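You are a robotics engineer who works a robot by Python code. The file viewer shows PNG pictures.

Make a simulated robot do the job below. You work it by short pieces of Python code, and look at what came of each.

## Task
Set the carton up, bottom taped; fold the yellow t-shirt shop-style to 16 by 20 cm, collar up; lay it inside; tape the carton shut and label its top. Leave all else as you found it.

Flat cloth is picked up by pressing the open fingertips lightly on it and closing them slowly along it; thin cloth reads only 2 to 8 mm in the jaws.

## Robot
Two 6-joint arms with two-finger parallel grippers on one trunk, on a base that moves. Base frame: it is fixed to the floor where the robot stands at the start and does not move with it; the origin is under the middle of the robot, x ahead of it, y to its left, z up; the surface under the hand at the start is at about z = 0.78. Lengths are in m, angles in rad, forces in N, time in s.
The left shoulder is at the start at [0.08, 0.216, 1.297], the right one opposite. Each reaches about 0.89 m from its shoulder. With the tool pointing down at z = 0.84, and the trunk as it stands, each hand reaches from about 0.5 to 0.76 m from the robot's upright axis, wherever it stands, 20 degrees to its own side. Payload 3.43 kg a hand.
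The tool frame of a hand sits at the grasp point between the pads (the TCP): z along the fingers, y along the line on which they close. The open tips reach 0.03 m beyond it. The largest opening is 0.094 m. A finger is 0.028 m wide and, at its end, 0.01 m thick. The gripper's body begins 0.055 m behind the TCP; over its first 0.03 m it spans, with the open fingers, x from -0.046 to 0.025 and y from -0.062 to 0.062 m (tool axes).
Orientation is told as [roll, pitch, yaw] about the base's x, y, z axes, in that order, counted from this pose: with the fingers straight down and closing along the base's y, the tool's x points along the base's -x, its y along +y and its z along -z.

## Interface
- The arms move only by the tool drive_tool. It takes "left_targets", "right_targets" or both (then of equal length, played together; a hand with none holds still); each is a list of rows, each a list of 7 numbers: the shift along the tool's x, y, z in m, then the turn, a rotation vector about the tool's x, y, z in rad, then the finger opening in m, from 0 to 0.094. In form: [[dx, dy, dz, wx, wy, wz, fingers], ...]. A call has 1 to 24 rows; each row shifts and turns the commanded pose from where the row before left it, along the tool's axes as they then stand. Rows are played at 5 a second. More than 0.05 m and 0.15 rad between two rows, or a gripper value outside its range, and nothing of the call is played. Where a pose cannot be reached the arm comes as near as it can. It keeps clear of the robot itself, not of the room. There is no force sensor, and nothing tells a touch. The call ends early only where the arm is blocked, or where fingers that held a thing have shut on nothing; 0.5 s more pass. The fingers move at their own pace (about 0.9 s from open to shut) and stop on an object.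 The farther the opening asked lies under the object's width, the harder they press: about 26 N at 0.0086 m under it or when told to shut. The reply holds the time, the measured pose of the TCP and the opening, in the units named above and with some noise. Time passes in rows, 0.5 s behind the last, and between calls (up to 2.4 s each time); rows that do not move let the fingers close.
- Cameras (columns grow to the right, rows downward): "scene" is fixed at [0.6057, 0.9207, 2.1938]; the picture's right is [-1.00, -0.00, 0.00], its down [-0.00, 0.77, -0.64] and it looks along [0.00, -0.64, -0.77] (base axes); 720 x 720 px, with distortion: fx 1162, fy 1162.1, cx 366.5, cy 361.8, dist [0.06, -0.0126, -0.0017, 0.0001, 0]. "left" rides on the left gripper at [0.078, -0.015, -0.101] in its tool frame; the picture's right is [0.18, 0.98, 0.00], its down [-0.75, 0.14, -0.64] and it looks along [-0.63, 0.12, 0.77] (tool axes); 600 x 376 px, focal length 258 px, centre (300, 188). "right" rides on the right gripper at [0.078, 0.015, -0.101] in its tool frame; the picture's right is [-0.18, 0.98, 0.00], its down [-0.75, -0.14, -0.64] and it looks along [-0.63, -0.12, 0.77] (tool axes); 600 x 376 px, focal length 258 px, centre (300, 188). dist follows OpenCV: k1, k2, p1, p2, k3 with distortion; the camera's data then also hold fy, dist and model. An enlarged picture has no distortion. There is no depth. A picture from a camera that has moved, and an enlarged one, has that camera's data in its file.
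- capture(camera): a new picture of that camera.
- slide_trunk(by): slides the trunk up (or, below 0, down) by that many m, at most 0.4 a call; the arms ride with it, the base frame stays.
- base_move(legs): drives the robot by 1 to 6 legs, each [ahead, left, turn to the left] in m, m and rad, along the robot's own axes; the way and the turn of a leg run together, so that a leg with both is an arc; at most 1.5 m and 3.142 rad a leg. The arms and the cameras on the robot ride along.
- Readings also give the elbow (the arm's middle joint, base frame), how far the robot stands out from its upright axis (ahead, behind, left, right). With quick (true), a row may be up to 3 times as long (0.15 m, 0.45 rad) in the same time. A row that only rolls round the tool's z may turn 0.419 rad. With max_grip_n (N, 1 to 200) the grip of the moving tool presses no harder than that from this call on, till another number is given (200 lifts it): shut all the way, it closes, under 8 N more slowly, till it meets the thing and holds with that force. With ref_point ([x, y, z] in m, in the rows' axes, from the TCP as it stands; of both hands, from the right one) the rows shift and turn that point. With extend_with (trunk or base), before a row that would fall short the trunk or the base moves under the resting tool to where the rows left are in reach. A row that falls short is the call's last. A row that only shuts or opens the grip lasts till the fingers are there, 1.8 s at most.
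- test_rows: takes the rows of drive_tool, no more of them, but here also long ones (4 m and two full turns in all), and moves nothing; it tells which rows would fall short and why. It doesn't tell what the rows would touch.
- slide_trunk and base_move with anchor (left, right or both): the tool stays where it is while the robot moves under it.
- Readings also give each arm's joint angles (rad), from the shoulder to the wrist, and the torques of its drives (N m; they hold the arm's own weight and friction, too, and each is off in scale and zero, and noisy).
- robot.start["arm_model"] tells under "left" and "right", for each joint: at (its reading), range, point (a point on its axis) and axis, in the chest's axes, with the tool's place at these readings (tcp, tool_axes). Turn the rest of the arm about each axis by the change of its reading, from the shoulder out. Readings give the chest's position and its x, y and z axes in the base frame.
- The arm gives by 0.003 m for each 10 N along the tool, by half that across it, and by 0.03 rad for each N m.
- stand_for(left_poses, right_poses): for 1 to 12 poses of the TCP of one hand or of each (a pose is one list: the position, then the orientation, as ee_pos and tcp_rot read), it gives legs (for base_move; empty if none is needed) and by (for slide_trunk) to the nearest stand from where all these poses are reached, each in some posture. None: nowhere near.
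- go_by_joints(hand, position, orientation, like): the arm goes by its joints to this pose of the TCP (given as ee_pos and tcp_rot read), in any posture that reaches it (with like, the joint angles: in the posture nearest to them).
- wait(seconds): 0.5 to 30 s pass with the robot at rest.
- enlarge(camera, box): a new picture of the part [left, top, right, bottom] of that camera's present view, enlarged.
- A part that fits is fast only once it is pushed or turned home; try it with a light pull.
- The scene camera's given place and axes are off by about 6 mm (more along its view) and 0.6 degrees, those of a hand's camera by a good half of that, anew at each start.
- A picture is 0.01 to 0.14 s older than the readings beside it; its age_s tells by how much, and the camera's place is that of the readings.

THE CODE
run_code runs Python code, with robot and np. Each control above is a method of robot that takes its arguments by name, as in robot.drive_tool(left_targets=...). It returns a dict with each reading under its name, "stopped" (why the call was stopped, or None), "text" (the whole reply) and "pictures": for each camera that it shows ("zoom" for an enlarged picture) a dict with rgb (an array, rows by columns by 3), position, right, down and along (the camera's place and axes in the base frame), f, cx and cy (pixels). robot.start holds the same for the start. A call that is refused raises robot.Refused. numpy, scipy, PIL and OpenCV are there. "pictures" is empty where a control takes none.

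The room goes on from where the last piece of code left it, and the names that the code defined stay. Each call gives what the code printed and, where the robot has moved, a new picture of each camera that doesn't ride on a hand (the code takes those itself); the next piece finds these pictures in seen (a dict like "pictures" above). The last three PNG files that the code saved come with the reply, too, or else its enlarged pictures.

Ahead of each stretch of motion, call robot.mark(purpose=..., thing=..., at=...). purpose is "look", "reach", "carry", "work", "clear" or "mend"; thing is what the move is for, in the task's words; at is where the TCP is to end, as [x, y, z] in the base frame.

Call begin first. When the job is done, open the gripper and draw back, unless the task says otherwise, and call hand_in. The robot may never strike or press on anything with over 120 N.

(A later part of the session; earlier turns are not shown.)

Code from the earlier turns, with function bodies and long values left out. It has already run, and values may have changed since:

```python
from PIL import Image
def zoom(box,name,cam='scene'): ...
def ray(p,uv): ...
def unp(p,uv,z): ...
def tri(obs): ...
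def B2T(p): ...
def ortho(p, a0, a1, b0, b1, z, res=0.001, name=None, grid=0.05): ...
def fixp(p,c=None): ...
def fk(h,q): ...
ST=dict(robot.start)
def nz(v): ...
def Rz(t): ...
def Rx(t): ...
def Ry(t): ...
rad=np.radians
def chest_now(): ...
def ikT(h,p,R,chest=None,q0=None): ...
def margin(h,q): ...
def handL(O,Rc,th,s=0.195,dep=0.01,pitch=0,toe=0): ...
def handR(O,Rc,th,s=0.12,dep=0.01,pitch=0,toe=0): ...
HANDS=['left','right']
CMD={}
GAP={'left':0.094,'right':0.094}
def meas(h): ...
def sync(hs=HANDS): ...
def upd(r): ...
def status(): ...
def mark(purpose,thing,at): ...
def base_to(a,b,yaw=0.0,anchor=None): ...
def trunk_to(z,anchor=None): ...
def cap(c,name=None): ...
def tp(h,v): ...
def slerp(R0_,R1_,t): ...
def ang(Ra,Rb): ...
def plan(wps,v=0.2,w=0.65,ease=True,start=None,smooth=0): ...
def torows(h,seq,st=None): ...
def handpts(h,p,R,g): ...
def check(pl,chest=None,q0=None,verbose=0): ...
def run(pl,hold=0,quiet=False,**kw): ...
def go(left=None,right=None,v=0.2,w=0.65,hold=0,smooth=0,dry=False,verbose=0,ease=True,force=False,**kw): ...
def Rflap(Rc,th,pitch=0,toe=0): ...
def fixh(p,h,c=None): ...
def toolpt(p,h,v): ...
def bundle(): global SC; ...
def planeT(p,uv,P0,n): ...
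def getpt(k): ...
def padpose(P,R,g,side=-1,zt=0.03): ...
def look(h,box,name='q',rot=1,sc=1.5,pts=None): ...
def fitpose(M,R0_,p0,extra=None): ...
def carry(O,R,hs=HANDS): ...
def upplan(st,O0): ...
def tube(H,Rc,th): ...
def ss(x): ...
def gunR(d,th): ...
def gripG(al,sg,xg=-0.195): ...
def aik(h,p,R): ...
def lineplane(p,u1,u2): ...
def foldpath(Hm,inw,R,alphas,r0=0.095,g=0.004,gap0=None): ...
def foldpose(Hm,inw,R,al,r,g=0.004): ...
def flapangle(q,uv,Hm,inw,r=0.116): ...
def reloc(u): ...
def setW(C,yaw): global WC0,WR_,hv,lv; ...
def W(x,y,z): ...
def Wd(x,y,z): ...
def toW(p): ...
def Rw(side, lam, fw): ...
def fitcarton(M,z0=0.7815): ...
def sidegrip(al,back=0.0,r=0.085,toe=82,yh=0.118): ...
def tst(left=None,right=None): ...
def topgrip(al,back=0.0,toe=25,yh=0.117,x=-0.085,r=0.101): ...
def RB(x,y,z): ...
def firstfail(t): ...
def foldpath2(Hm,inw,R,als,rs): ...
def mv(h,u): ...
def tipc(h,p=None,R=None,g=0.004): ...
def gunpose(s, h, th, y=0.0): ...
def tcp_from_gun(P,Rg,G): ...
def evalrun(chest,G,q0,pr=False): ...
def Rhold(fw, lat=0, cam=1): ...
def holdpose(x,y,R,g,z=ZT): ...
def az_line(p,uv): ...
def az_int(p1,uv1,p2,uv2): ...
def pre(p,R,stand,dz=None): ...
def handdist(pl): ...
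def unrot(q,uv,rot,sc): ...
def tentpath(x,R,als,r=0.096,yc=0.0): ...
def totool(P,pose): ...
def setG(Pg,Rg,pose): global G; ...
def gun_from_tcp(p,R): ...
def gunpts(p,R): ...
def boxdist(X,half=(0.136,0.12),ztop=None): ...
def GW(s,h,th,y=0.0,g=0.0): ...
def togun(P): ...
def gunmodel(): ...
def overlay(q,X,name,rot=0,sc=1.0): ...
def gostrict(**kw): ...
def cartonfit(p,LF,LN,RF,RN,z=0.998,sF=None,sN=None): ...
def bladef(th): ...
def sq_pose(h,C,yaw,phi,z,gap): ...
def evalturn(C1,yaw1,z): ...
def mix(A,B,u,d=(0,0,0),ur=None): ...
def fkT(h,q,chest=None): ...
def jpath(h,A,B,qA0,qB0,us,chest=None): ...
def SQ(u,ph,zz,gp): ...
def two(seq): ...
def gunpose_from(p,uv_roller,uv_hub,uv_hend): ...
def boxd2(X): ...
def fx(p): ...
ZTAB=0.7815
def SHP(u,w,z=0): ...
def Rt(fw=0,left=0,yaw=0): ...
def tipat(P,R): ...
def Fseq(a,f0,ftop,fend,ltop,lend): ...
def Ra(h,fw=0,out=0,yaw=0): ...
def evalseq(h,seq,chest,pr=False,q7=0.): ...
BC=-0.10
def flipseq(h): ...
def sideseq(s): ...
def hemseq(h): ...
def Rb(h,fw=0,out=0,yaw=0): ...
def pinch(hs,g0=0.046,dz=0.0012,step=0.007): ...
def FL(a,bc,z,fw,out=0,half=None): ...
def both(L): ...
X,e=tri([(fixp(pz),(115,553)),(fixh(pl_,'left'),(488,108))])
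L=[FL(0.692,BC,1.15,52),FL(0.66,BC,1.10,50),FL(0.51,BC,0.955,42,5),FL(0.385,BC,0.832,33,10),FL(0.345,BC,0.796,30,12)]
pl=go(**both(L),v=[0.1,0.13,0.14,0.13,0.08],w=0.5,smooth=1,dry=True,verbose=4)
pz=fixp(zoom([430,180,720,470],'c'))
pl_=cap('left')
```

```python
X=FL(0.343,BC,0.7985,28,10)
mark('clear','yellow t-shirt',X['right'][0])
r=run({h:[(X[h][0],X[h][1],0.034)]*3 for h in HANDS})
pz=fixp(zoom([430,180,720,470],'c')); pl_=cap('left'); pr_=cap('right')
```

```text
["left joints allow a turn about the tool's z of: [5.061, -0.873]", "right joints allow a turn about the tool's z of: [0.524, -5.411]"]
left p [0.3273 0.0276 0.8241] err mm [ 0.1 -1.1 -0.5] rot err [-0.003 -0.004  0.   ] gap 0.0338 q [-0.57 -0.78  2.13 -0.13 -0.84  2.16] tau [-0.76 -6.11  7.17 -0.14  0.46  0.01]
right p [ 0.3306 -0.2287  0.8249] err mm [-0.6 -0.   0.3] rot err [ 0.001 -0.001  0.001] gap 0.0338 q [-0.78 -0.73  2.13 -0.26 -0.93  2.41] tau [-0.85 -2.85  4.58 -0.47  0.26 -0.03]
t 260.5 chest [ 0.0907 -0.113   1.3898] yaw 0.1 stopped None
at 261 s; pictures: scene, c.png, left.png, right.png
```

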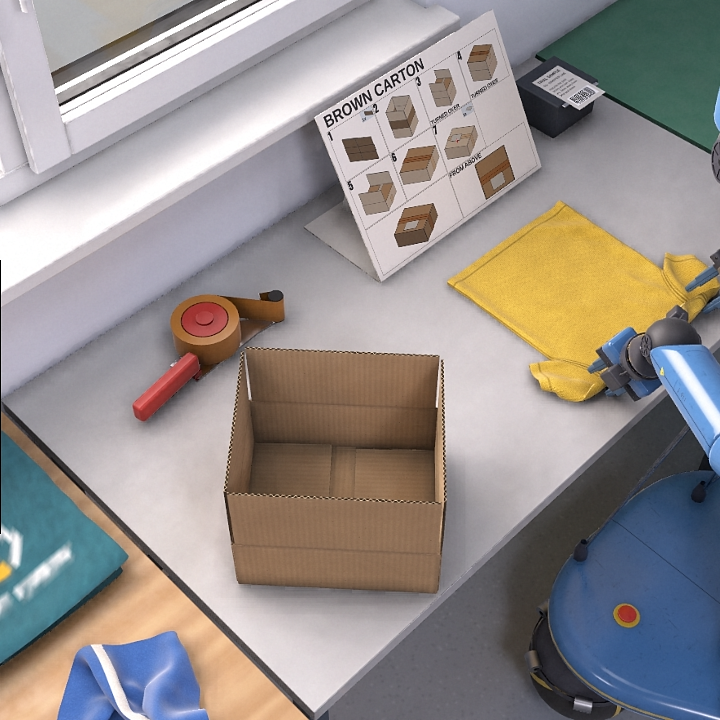

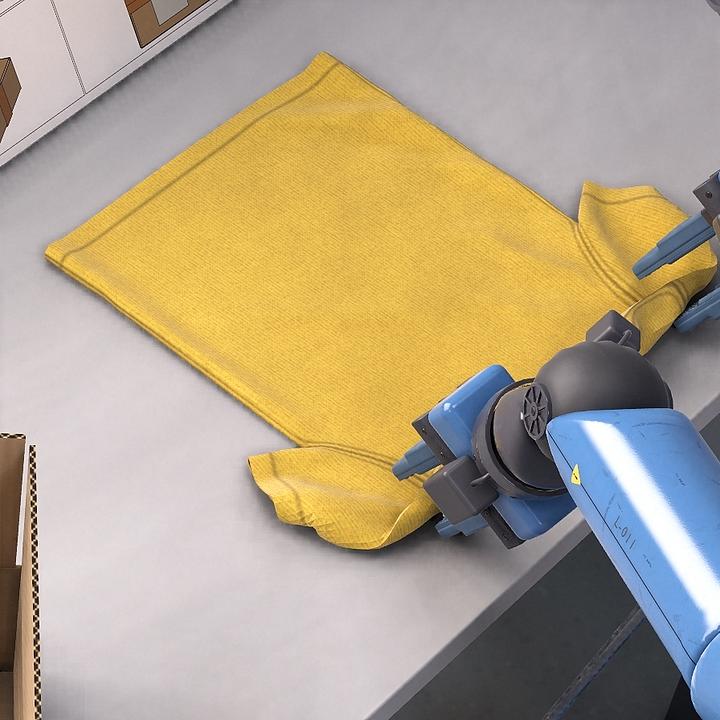

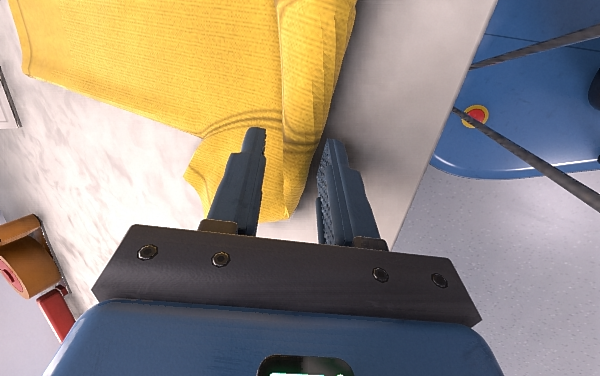

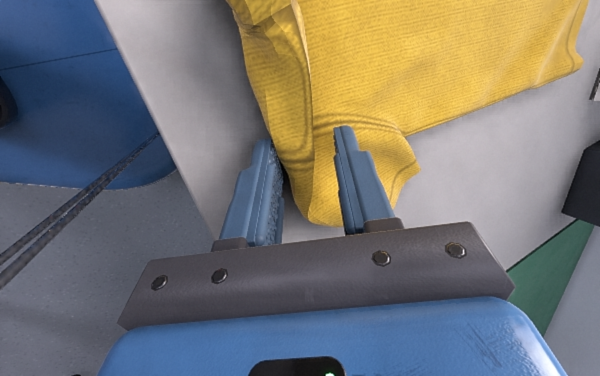

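```python
ps=fixp(zoom([600,230,720,350],'c')); qL=fixh(cap('left'),'left'); qR=fixh(cap('right'),'right')
a=ortho(qL,0.25,0.50,-0.10,0.18,0.79,0.0005,None,0.05); b=ortho(qR,0.25,0.50,-0.38,-0.10,0.79,0.0005,None,0.05)
Image.fromarray(np.hstack([a,b])).save('o.png')
```

```text
at 261 s; pictures: left.png, right.png, o.png
```

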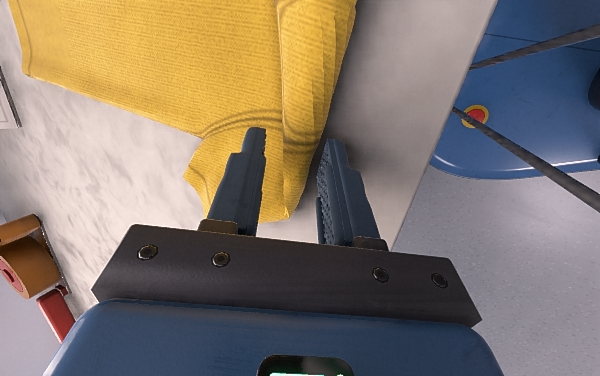

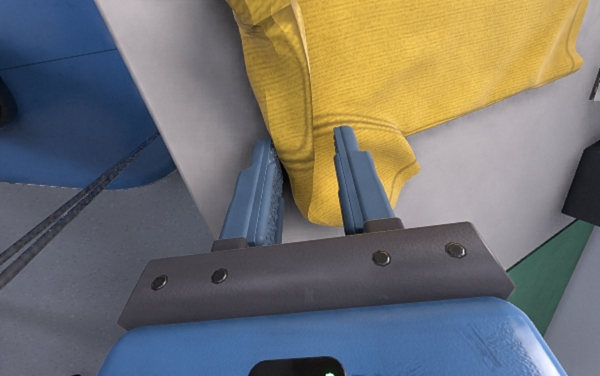

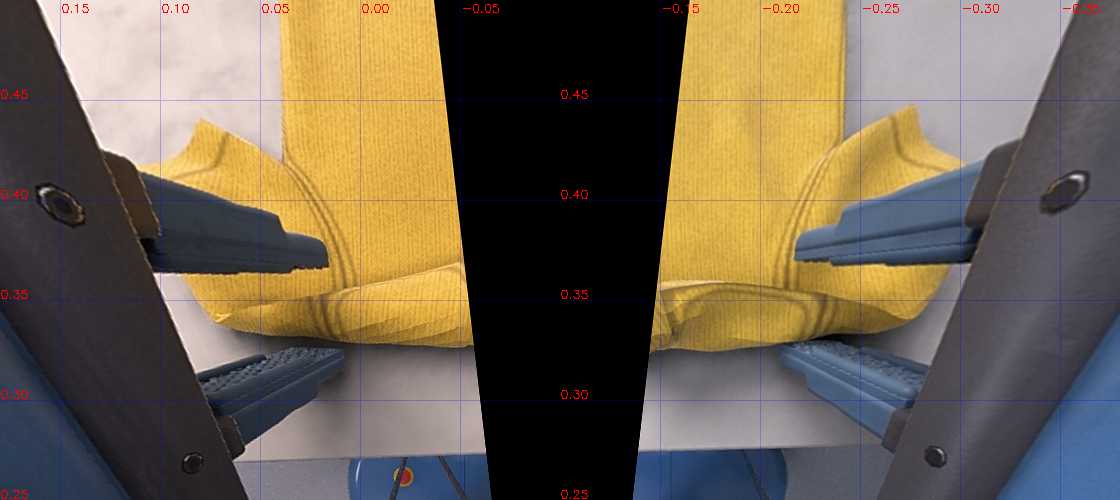

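```python
ps=fixp(cap('scene'))
def plane(p,u1,u2):
    n=nz(np.cross(B2T(ray(p,u1)[0]),B2T(ray(p,u2)[0]))); return n,n@B2T(p['position'])
def line_at(P1,P2,z):
    return np.linalg.solve(np.array([P1[0][:2],P2[0][:2]]),[P1[1]-P1[0][2]*z,P2[1]-P2[0][2]*z]).round(3)
S_=plane(ps,(632,495),(719,393))
for n,P in (('A',plane(qL,(472,67),(599,32))),('B',plane(qL,(452,107),(599,205)))):
    print(n,[ (z,line_at(S_,P,z).tolist()) for z in (0.4,0.8,0.9,1.0)])
pz=zoom([560,380,720,600],'c')
```

```text
A [(0.4, [0.288, -0.024]), (0.8, [0.202, -0.078]), (0.9, [0.181, -0.092]), (1.0, [0.159, -0.105])]
B [(0.4, [0.285, -0.003]), (0.8, [0.193, 0.003]), (0.9, [0.17, 0.004]), (1.0, [0.147, 0.006])]
at 261 s; pictures: scene.png, c.png
```

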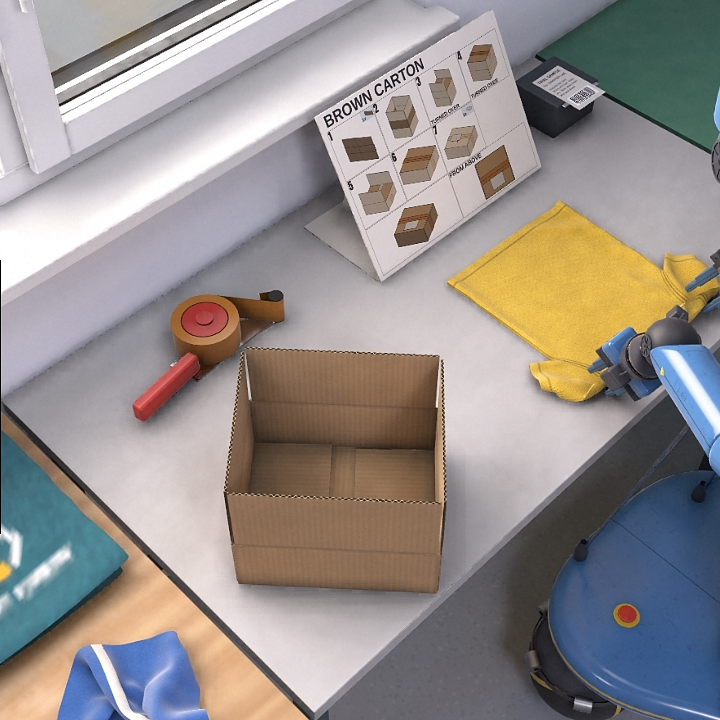

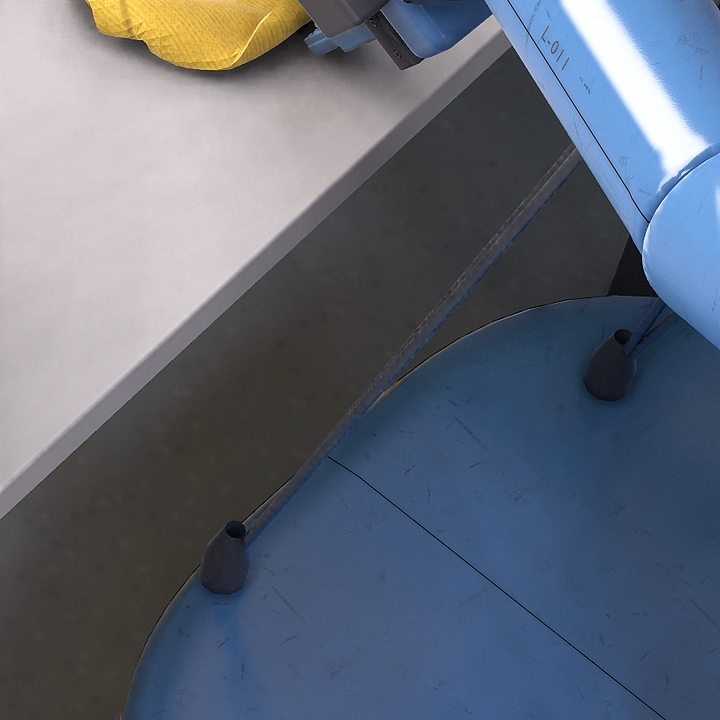

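```python
def FLg(a,z,fw,out,half,g): X=FL(a,BC,z,fw,out,half); return {h:(X[h][0],X[h][1],g) for h in HANDS}
L=[FLg(0.345,0.80,14,10,0.117,0.05),FLg(0.345,0.7925,0,10,0.11,0.056),FLg(0.283,0.7925,0,10,0.11,0.056),FLg(0.283,0.825,0,10,0.112,0.056)]
pl=go(**both(L),v=[0.08,0.08,0.06,0.08],w=0.5,dry=True,verbose=4); print(handdist(pl))
mark('work','smooth the shoulders of the yellow t-shirt',L[2]['right'][0])
r=go(**both(L),v=[0.08,0.08,0.06,0.08],w=0.5)
pz=fixp(zoom([430,180,720,470],'c')); pl_=cap('left'); pr_=cap('right')
```

```text
left 0 [0.329 0.027 0.825] q [-0.51 -0.76  2.15 -0.06 -0.92  2.06] e0.000 elb [-0.03  0.21  1.1 ] wr [0.24 0.06 1.01]
   left 4 [0.341 0.017 0.824] q [-0.31 -0.54  2.12  0.15 -1.46  1.87] e0.000 elb [0.02 0.15 1.06] wr [0.33 0.05 1.03]
   left 8 [0.307 0.015 0.822] q [-0.37 -0.59  2.14  0.16 -1.49  1.93] e0.000 elb [0.01 0.16 1.07] wr [0.31 0.05 1.02]
   left 12 [0.281 0.017 0.847] q [-0.43 -0.67  2.25  0.16 -1.51  1.99] e0.000 elb [-0.01  0.18  1.08] wr [0.28 0.05 1.05]
   left 13 [0.281 0.017 0.855] q [-0.43 -0.67  2.27  0.16 -1.53  2.  ] e0.000 elb [-0.01  0.18  1.08] wr [0.28 0.05 1.06]
check left rows 14 ikerr 0.0001 margin 0.29 dq 0.15 handzmin 0.7843 armzmin 0.890 q [-0.43 -0.67  2.27  0.16 -1.53  2.  ]
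   right 0 [ 0.333 -0.227  0.825] q [-0.71 -0.71  2.13 -0.17 -0.98  2.31] e0.000 elb [ 0.01 -0.47  1.09] wr [ 0.25 -0.26  1.01]
   right 4 [ 0.345 -0.217  0.824] q [-0.44 -0.5   2.1   0.13 -1.46  2.  ] e0.000 elb [ 0.04 -0.39  1.05] wr [ 0.33 -0.25  1.03]
   right 8 [ 0.311 -0.215  0.822] q [-0.51 -0.55  2.12  0.15 -1.49  2.07] e0.000 elb [ 0.03 -0.4   1.06] wr [ 0.31 -0.25  1.02]
   right 12 [ 0.285 -0.217  0.847] q [-0.59 -0.62  2.23  0.15 -1.51  2.16] e0.000 elb [ 0.02 -0.43  1.07] wr [ 0.29 -0.25  1.05]
   right 13 [ 0.285 -0.217  0.855] q [-0.58 -0.63  2.26  0.15 -1.53  2.16] e0.000 elb [ 0.02 -0.43  1.07] wr [ 0.28 -0.25  1.06]
check right rows 14 ikerr 0.0001 margin 0.31 dq 0.14 handzmin 0.7843 armzmin 0.890 q [-0.58 -0.63  2.26  0.15 -1.53  2.16]
[0.092 0.087 0.082 0.077 0.071 0.067 0.067 0.067 0.067 0.067 0.067 0.069 0.07  0.071]
check left rows 14 ikerr 0.0001 margin 0.29 dq 0.15 handzmin 0.7843 armzmin 0.890 q [-0.43 -0.67  2.27  0.16 -1.53  2.  ]
check right rows 14 ikerr 0.0001 margin 0.31 dq 0.14 handzmin 0.7843 armzmin 0.890 q [-0.58 -0.63  2.26  0.15 -1.53  2.16]
["left joints allow a turn about the tool's z of: [4.887, -0.873]", "right joints allow a turn about the tool's z of: [0.698, -1.222]"]
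left p [0.2812 0.0159 0.8546] err mm [ 0.2 -1.3  0.1] rot err [-0.    -0.002  0.002] gap 0.0558 q [-0.44 -0.67  2.28  0.16 -1.52  2.01] tau [-1.43 -4.89  7.45  0.15  0.09  0.01]
right p [ 0.2844 -0.2168  0.8547] err mm [-0.6  0.5  0.2] rot err [ 0.001 -0.003 -0.   ] gap 0.056 q [-0.59 -0.63  2.26  0.14 -1.53  2.16] tau [-0.85 -1.72  4.97 -0.13 -0.22 -0.16]
t 264.6 chest [ 0.0912 -0.1129  1.3898] yaw 0.1 stopped None
at 265 s; pictures: scene, c.png, left.png, right.png
```

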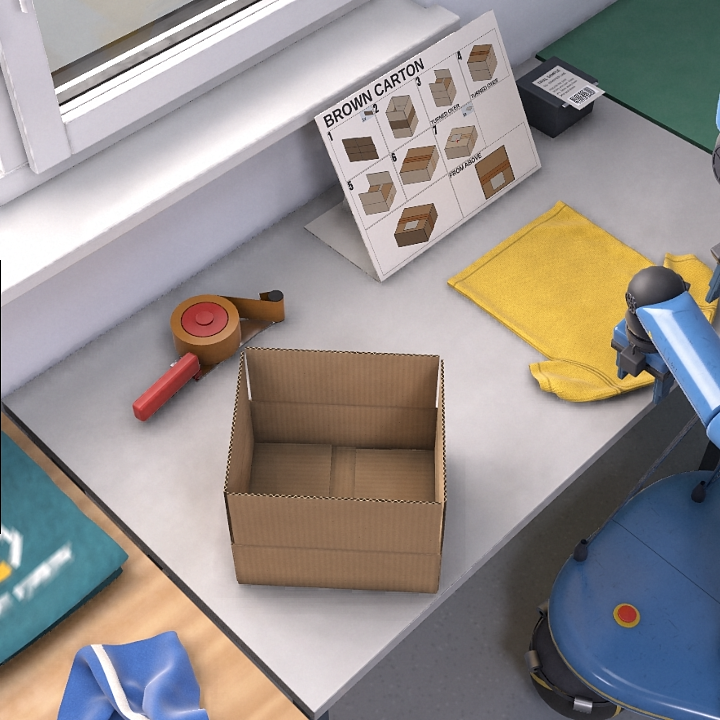

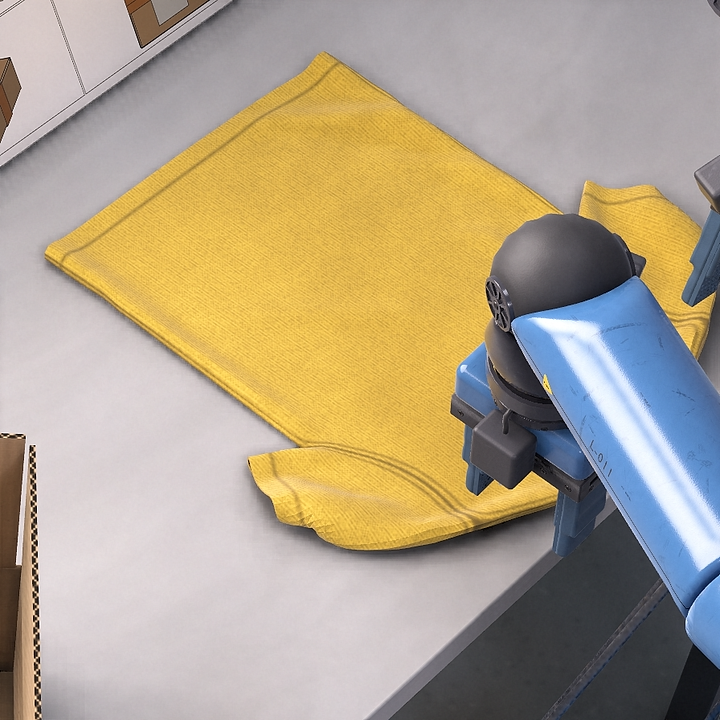

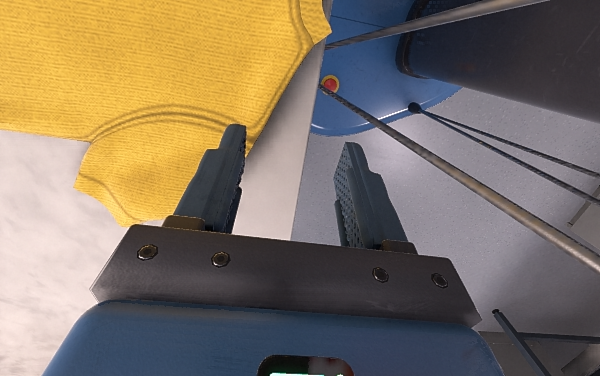

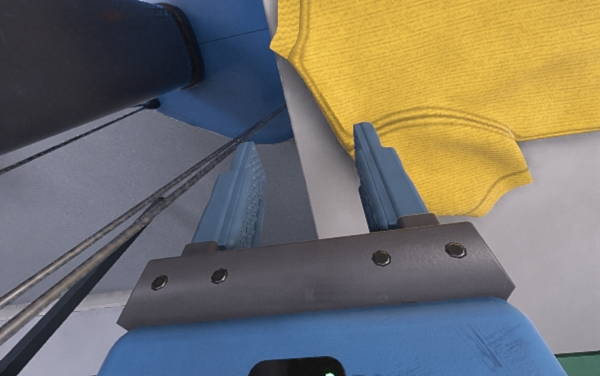

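```python
qL=fixh(pl_,'left'); qR=fixh(pr_,'right')
a=ortho(pz,0.24,0.72,-0.38,0.18,0.786,0.0007,None,0.05)
b=ortho(qL,0.24,0.72,-0.10,0.18,0.786,0.0007,None,0.05); c=ortho(qR,0.24,0.72,-0.38,-0.10,0.786,0.0007,None,0.05)
Image.fromarray(np.hstack([a,b,c])).save('o.png')
```

```text
at 265 s; pictures: o.png
```

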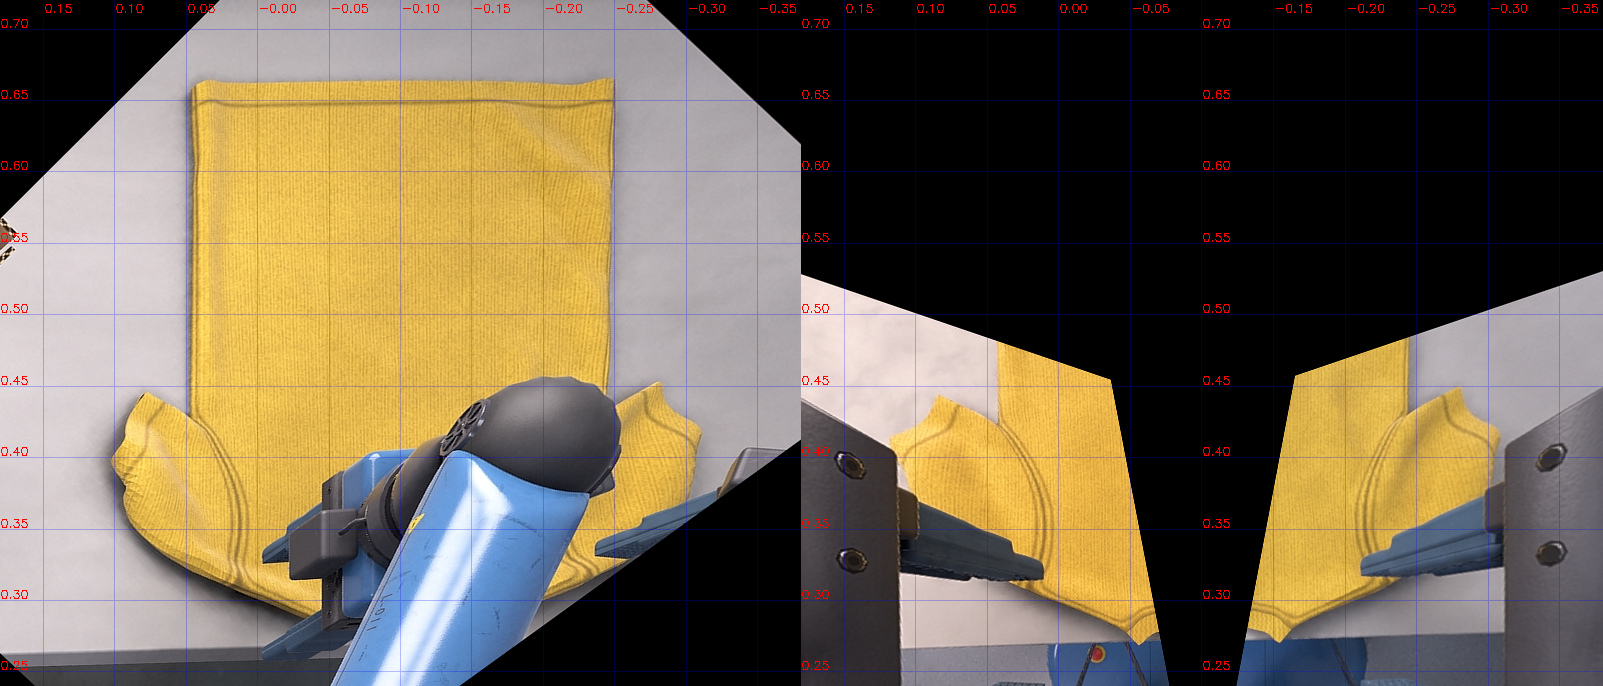

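```python
BC=-0.101
def lowat(P,R,g):
    """TCP such that the tips' centre is over P and their lowest corner at P's height"""
    C=np.array([[x,y,0.03] for x in(-0.014,0.014) for y in(-g/2-0.008,g/2+0.008)])@R.T
    p=np.array(P,float)-0.03*R[:,2]; p[2]=P[2]-C[:,2].min(); return p
Rn=Rt(); Rfar=Rt(14)
PN=np.array([0.385,0.087,ZTAB]); PFa=np.array([0.636,0.030,ZTAB])
A={h:CMD[h]+(GAP[h],) for h in HANDS}
B={'left':(lowat(PN+[0,0,0.035],Rn,0.042),Rn,0.042),'right':(lowat(PFa+[0,0,0.03],Rfar,0.036),Rfar,0.036)}
WP={'left':[mix(A['left'],B['left'],0.5,(0,0.02,0.02),0.5),B['left']],'right':[mix(A['right'],B['right'],0.5,(0.03,-0.04,0.025),0.5),B['right']]}
def armdist(pl):
    from scipy.spatial.distance import cdist
    q={h:np.array(ST[h+'_joint angles']) for h in HANDS}; out=[]
    for k in range(len(pl['left'])):
        S={}
        for h in HANDS:
            p,R,g=pl[h][k]; q[h],e,J=ikT(h,p,R,None,q[h])
            arm=np.array([J[2]+(J[4]-J[2])*t for t in np.linspace(0,1,12)]+[J[4]+(p-J[4])*t for t in(0.25,0.5)])
            S[h]=(np.vstack([arm,handpts(h,p,R,g)]),np.r_[np.full(len(arm),0.045),np.zeros(len(handpts(h,p,R,g)))])
        out.append((cdist(S['left'][0],S['right'][0])-S['left'][1][:,None]-S['right'][1][None,:]).min())
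    return np.round(out,3)
pl=go(**WP,v=0.2,w=0.7,smooth=1,dry=True,verbose=4); d=armdist(pl); print(d); assert d.min()>0.025
mark('reach','left sleeve and hem corner of the yellow t-shirt',B['left'][0])
r=go(**WP,v=0.2,w=0.7,smooth=1)
qL=fixh(cap('left'),'left'); qR=fixh(cap('right'),'right')
```

```text
left 0 [0.286 0.023 0.856] q [-0.37 -0.66  2.28  0.16 -1.56  1.88] e0.000 elb [-0.01  0.17  1.08] wr [0.29 0.06 1.06]
   left 4 [0.32  0.058 0.867] q [-0.14 -0.56  2.27  0.12 -1.72  1.14] e0.000 elb [0.01 0.13 1.06] wr [0.33 0.08 1.07]
   left 8 [0.355 0.078 0.861] q [-0.08 -0.46  2.2   0.05 -1.76  0.54] e0.000 elb [0.04 0.11 1.05] wr [0.36 0.09 1.07]
   left 12 [0.385 0.087 0.846] q [-0.08 -0.39  2.11  0.   -1.72  0.07] e0.000 elb [0.07 0.11 1.04] wr [0.38 0.09 1.05]
check left rows 13 ikerr 0.0000 margin 0.24 dq 0.19 handzmin 0.8165 armzmin 0.925 q [-0.08 -0.39  2.11  0.   -1.72  0.07]
   right 0 [ 0.306 -0.209  0.857] q [-0.57 -0.56  2.23  0.13 -1.59  2.09] e0.000 elb [ 0.04 -0.42  1.06] wr [ 0.31 -0.24  1.06]
   right 4 [ 0.436 -0.155  0.869] q [-0.56 -0.14  1.98  0.03 -1.76  1.55] e0.000 elb [ 0.16 -0.34  1.03] wr [ 0.43 -0.17  1.07]
   right 8 [ 0.546 -0.065  0.862] q [-0.65  0.22  1.54 -0.08 -1.63  1.1 ] e0.000 elb [ 0.26 -0.26  1.04] wr [ 0.52 -0.07  1.06]
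   right 12 [0.629 0.03  0.844] q [-0.72  0.58  0.9  -0.17 -1.3   0.75] e0.000 elb [ 0.34 -0.18  1.11] wr [0.58 0.03 1.04]
check right rows 13 ikerr 0.0000 margin 0.25 dq 0.17 handzmin 0.8115 armzmin 0.918 q [-0.72  0.58  0.9  -0.17 -1.3   0.75]
[0.065 0.056 0.056 0.069 0.09  0.1   0.098 0.083 0.06  0.047 0.051 0.064 0.072]
check left rows 13 ikerr 0.0000 margin 0.24 dq 0.19 handzmin 0.8165 armzmin 0.925 q [-0.08 -0.39  2.11  0.   -1.72  0.07]
check right rows 13 ikerr 0.0000 margin 0.25 dq 0.17 handzmin 0.8115 armzmin 0.918 q [-0.72  0.58  0.9  -0.17 -1.3   0.75]
["left joints allow a turn about the tool's z of: [2.967, -2.793]", "right joints allow a turn about the tool's z of: [2.269, -3.665]"]
left p [0.3853 0.0858 0.8464] err mm [ 0.3 -1.2 -0.1] rot err [-0.007  0.    -0.001] gap 0.0418 q [-0.07 -0.39  2.11  0.01 -1.72  0.07] tau [-0.65  1.43  7.35  0.01  0.09  0.15]
right p [0.6282 0.0295 0.8433] err mm [-0.5 -0.5 -0.7] rot err [0.002 0.    0.004] gap 0.0367 q [-0.72  0.58  0.91 -0.16 -1.3   0.75] tau [-0.56 18.1   4.84 -0.28 -0.03 -0.16]
t 267.7 chest [ 0.0911 -0.113   1.3898] yaw 0.1 stopped None
at 268 s; pictures: scene, left.png, right.png
```

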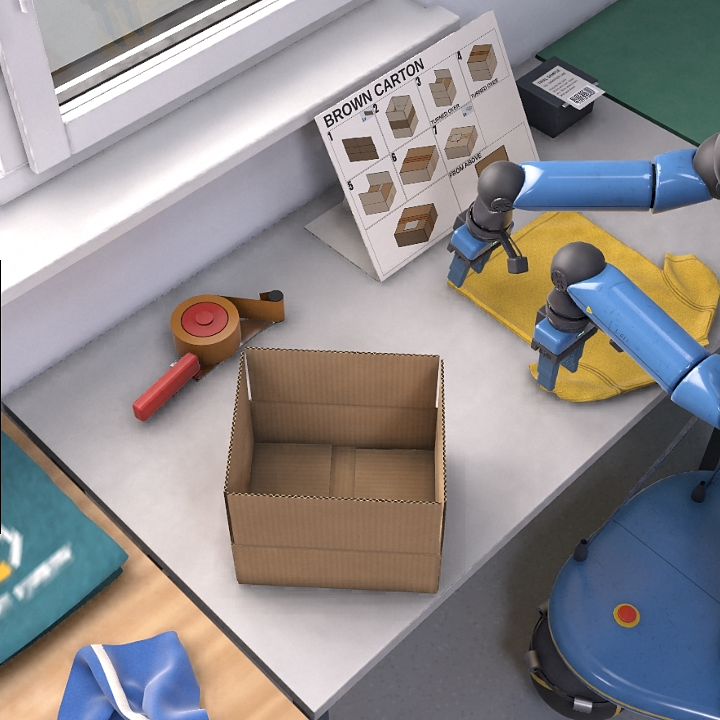

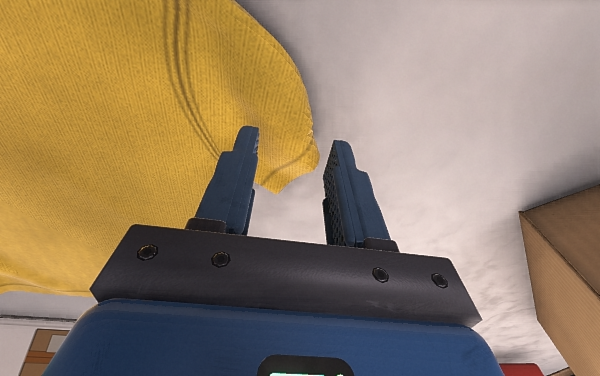

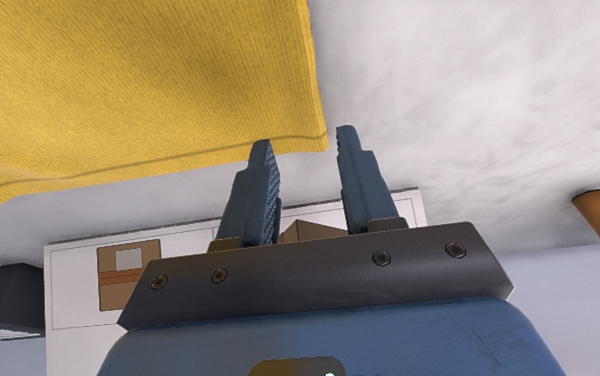

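```python
for uv in [(300,75),(311,110),(313,140),(319,158),(278,192)]: print('L',uv,B2T(unp(qL,uv,0.792))[0].round(4))
for uv in [(308,0),(319,90),(328,149)]: print('R',uv,B2T(unp(qR,uv,0.785))[0].round(4))
```

```text
L (300, 75) [0.3473 0.0832 0.792 ]
L (311, 110) [0.3664 0.0938 0.792 ]
L (313, 140) [0.3868 0.0996 0.792 ]
L (319, 158) [0.4001 0.1069 0.792 ]
L (278, 192) [0.4374 0.0824 0.792 ]
R (308, 0) [0.5697 0.0425 0.785 ]
R (319, 90) [0.6154 0.042  0.785 ]
R (328, 149) [0.6655 0.0428 0.785 ]
at 268 s; pictures: none, as the robot has not moved
```

```python
def pinch2(spec,drift=None,zp=-0.0007,n=7,v=0.05):
    """spec {h:(P,R,g)}: go down, press lightly, close slowly"""
    pl=plan({h:[(lowat(P+[0,0,0.012],R,g),R,g),(lowat(P+[0,0,zp],R,g),R,g)] for h,(P,R,g) in spec.items()},v=[0.08,v],ease=False)
    for h,(P,R,g) in spec.items():
        p=lowat(P+[0,0,zp],R,g); d=np.zeros(3) if not drift else np.array(drift[h],float)
        pl[h].append((p+d*0.02-[0,0,0.0002],R,g))
        for k in range(1,n+1):
            gg=g+(0.012-g)*k/(n-1) if k<n else 0.0
            pl[h].append((p+d*k/n+[0,0,0.0003*(k%2)],R,float(gg)))
        pl[h].append((pl[h][-1][0]+[0,0,0.0003],R,0.0)); pl[h].append((pl[h][-1][0]+[0,0,0.0003],R,0.0))
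    c=check(pl); assert max(x[1] for x in c.values())<0.002
    return run(pl)
PN=np.array([0.385,0.080,ZTAB]); PFa=np.array([0.640,0.0255,ZTAB])
r=pinch2({'left':(PN,Rn,0.042),'right':(PFa,Rfar,0.036)},drift={'left':(0,-0.006,0),'right':(0,-0.004,0)})
qL=look('left',[170,20,430,230],'ql',rot=2); qR=look('right',[170,20,430,230],'qr',rot=2); pz=fixp(zoom([430,180,720,470],'c'))
```

```text
check left rows 13 ikerr 0.0000 margin 0.33 dq 0.04 handzmin 0.7806 armzmin 0.889 q [-0.13 -0.39  2.    0.   -1.61  0.13]
check right rows 13 ikerr 0.0000 margin 0.70 dq 0.06 handzmin 0.7806 armzmin 0.887 q [-0.7   0.61  0.76 -0.17 -1.18  0.75]
["left joints allow a turn about the tool's z of: [3.142, -2.793]", "right joints allow a turn about the tool's z of: [2.269, -3.665]"]
left p [0.3854 0.0727 0.8125] err mm [ 0.4 -1.3  0.8] rot err [-0.003  0.    -0.   ] gap 0.0065 q [-0.14 -0.39  2.    0.   -1.61  0.14] tau [-1.1   1.32  6.21  0.11  0.08  0.03]
right p [0.6325 0.0217 0.8149] err mm [-0.3  0.2  0.7] rot err [0.002 0.    0.002] gap 0.0045 q [-0.7   0.6   0.77 -0.17 -1.19  0.75] tau [ 0.12 16.65  3.74 -0.48 -0.16 -0.23]
t 276.7 chest [ 0.0909 -0.1127  1.3897] yaw 0.1 stopped None
at 277 s; pictures: scene, ql.png, qr.png, c.png
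```

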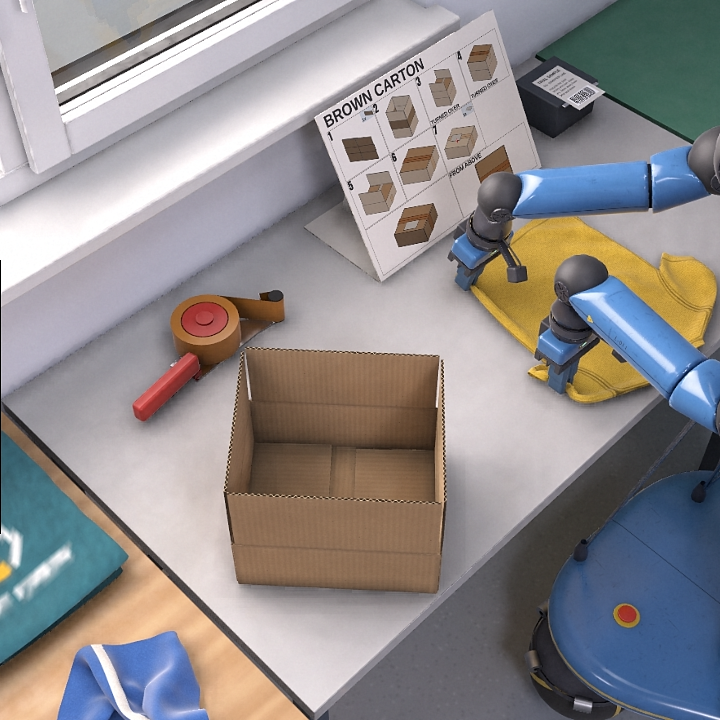

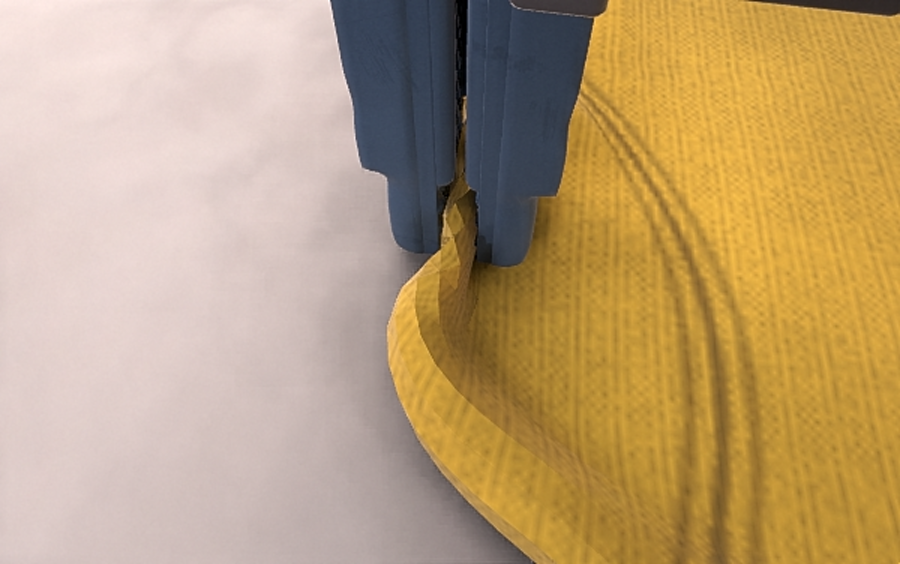

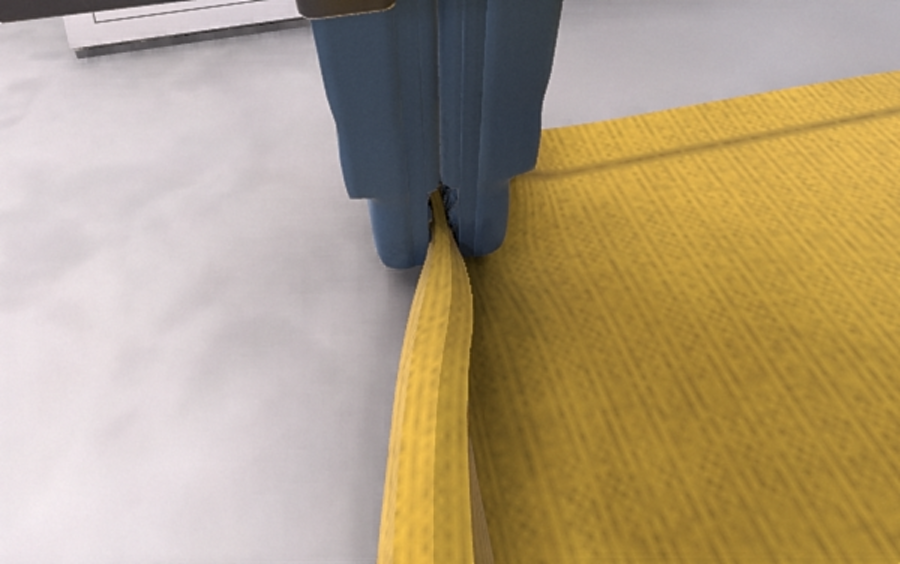

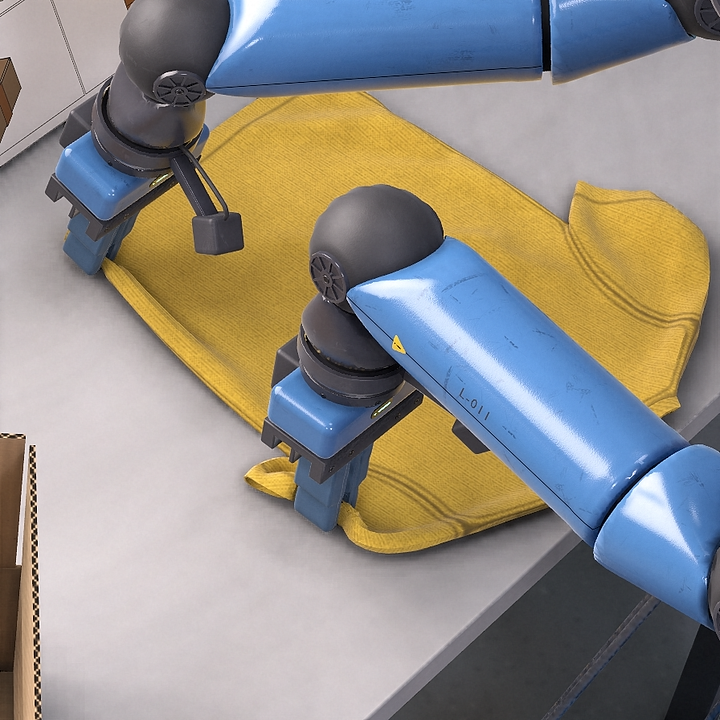

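```python
ortho(pz,0.24,0.72,-0.38,0.18,0.786,0.0007,'o',0.05)
for uv in [(568,228),(450,143),(372,93),(679,405)]: print(uv,B2T(unp(pz,uv,0.785))[0].round(4))
```

```text
(568, 228) [ 0.4333 -0.2356  0.785 ]
(450, 143) [ 0.5417 -0.2422  0.785 ]
(372, 93) [ 0.6125 -0.2418  0.785 ]
(679, 405) [ 0.2847 -0.1594  0.785 ]
at 277 s; pictures: o.png
```

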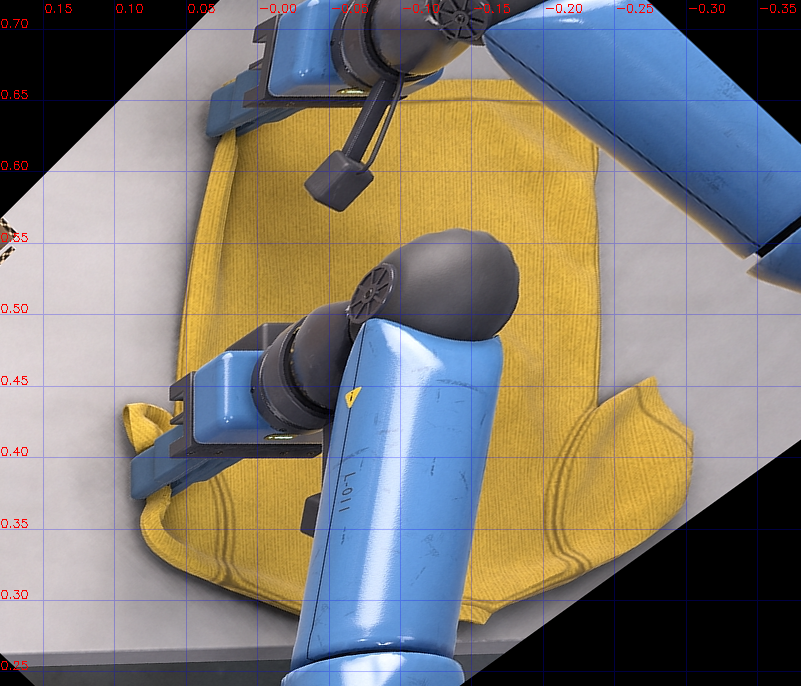

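```python
BC=-0.0925
def tips(h): p,R=CMD[h]; return p+0.03*R[:,2]
def sidefold(s,near,far,bm,tiltN=18,tiltF=50,zendN=0.798,zendF=0.801,hN=0.85,hF=1.05,fwF=14,extraN=0.0,extraF=0.003):
    WP={near:[],far:[]}
    for ph in rad(np.array([25,55,90,125,155,180])):
        u=ph/np.pi
        for h,tl,ze,hh,fw,ex in((near,tiltN,zendN,hN,0,extraN),(far,tiltF,zendF,hF,fwF,extraF)):
            T=tips(h); r=s*(T[1]-bm)
            P=np.array([T[0],bm+s*r*np.cos(ph)-s*ex*u,T[2]+(ze-T[2])*u+hh*r*np.sin(ph)])
            R=Rx(s*rad(tl)*u)@Rt(fw+(12*np.sin(ph) if h==near else 0))
            WP[h].append((tipat(P,R),R,0.0))
    return WP
WP=sidefold(1,'left','right',BC+0.0846)
print(WP['right'][-1][1][:,2],[x[0].round(3) for x in WP['left']])
pl=go(**WP,v=0.09,w=0.5,smooth=1,dry=True,verbose=4); d=armdist(pl); print(d)
```

```text
[ 0.2419  0.7433 -0.6237] [array([0.382, 0.065, 0.843]), array([0.38 , 0.036, 0.873]), array([ 0.379, -0.012,  0.888]), array([ 0.38 , -0.061,  0.879]), array([ 0.382, -0.09 ,  0.854]), array([ 0.385, -0.099,  0.827])]
   left 0 [0.384 0.071 0.822] q [-0.16 -0.4   2.04 -0.02 -1.62  0.16] e0.000 elb [0.06 0.12 1.04] wr [0.38 0.07 1.03]
   left 4 [0.38  0.032 0.873] q [-0.48 -0.44  2.21 -0.17 -1.66  0.45] e0.000 elb [0.06 0.16 1.05] wr [0.34 0.01 1.07]
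   left 8 [ 0.379 -0.034  0.884] q [-0.8  -0.3   2.14 -0.27 -1.83  0.71] e0.000 elb [0.12 0.16 1.03] wr [ 0.34 -0.07  1.08]
   left 12 [ 0.383 -0.089  0.85 ] q [-0.9  -0.11  1.86 -0.25 -1.91  0.83] e0.000 elb [0.17 0.11 1.03] wr [ 0.37 -0.14  1.05]
   left 14 [ 0.385 -0.099  0.827] q [-0.89 -0.04  1.71 -0.21 -1.91  0.85] e0.000 elb [0.18 0.09 1.03] wr [ 0.39 -0.16  1.02]
check left rows 15 ikerr 0.0000 margin 0.09 dq 0.10 handzmin 0.7916 armzmin 0.898 q [-0.89 -0.04  1.71 -0.21 -1.91  0.85]
   right 0 [0.633 0.019 0.819] q [-0.69  0.57  0.84 -0.14 -1.2   0.73] e0.000 elb [ 0.35 -0.18  1.11] wr [0.58 0.01 1.02]
   right 4 [ 0.633 -0.001  0.843] q [-0.58  0.4   1.17  0.1  -1.21  0.6 ] e0.000 elb [ 0.32 -0.23  1.07] wr [ 0.58 -0.06  1.03]
   right 8 [ 0.633 -0.031  0.848] q [-0.45  0.29  1.29  0.36 -1.15  0.44] e0.000 elb [ 0.3  -0.27  1.05] wr [ 0.58 -0.13  1.02]
   right 12 [ 0.633 -0.057  0.831] q [-0.31  0.24  1.22  0.72 -1.03  0.17] e0.000 elb [ 0.29 -0.29  1.05] wr [ 0.58 -0.19  0.97]
   right 14 [ 0.633 -0.063  0.82 ] q [-0.27  0.24  1.12  0.89 -0.99  0.02] e0.000 elb [ 0.29 -0.3   1.05] wr [ 0.58 -0.21  0.95]
check right rows 15 ikerr 0.0000 margin 0.79 dq 0.11 handzmin 0.7863 armzmin 0.851 q [-0.27  0.24  1.12  0.89 -0.99  0.02]
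[0.079 0.087 0.089 0.09  0.091 0.085 0.078 0.071 0.064 0.058 0.051 0.038 0.027 0.019 0.015]
at 277 s; pictures: none, as the robot has not moved
```

```python
WP=sidefold(1,'left','right',BC+0.0846,tiltN=9)
pl=go(**WP,v=0.09,w=0.5,smooth=1,dry=True); d=armdist(pl); print(d.min()); assert d.min()>0.03
mark('work','fold the left side of the yellow t-shirt in',WP['left'][-1][0])
r=run(pl,hold=1)
qL=fixh(cap('left'),'left'); qR=fixh(cap('right'),'right'); pz=fixp(zoom([430,180,720,470],'c'))
```

```text
check left rows 15 ikerr 0.0000 margin 0.18 dq 0.09 handzmin 0.7916 armzmin 0.900 q [-0.82 -0.12  1.82 -0.11 -1.81  0.8 ]
check right rows 15 ikerr 0.0000 margin 0.79 dq 0.11 handzmin 0.7863 armzmin 0.851 q [-0.27  0.24  1.12  0.89 -0.99  0.02]
0.051
["left joints allow a turn about the tool's z of: [3.665, -2.094]", "right joints allow a turn about the tool's z of: [2.967, -2.967]"]
left p [ 0.3851 -0.0955  0.8279] err mm [ 0.1 -1.   0.3] rot err [-0.    -0.002  0.002] gap 0.0065 q [-0.82 -0.12  1.82 -0.11 -1.82  0.8 ] tau [-0.36  7.73  6.78 -0.11  0.04  0.06]
right p [ 0.6328 -0.0625  0.8193] err mm [ 0.1  0.1 -0.4] rot err [-0.001 -0.001 -0.005] gap 0.004 q [-0.27  0.24  1.13  0.89 -0.99  0.02] tau [-0.9  13.19  4.95  0.3  -0.08 -0.04]
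t 280.2 chest [ 0.0913 -0.1127  1.3898] yaw 0.1 stopped None
at 280 s; pictures: scene, left.png, right.png, c.png
```

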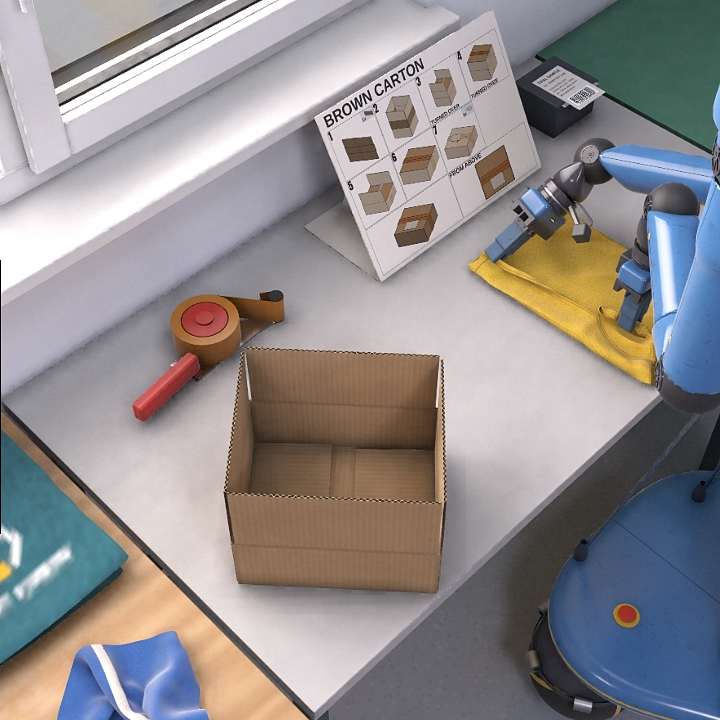

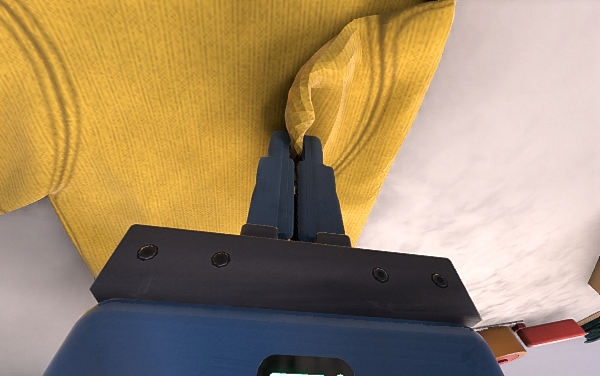

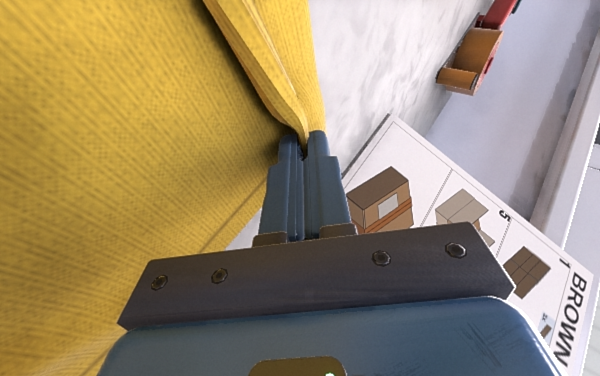

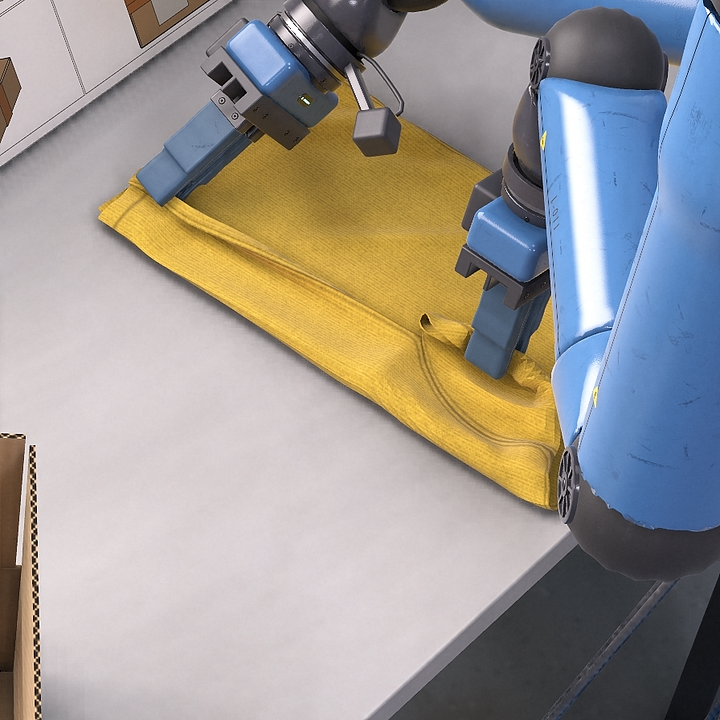

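```python
a=ortho(pz,0.24,0.72,-0.30,0.08,0.787,0.0007,None,0.05); b=ortho(qL,0.24,0.72,-0.30,0.08,0.787,0.0007,None,0.05); c=ortho(qR,0.24,0.72,-0.30,0.08,0.787,0.0007,None,0.05)
Image.fromarray(np.hstack([a,b,c])).save('o.png')
```

```text
at 280 s; pictures: o.png
```

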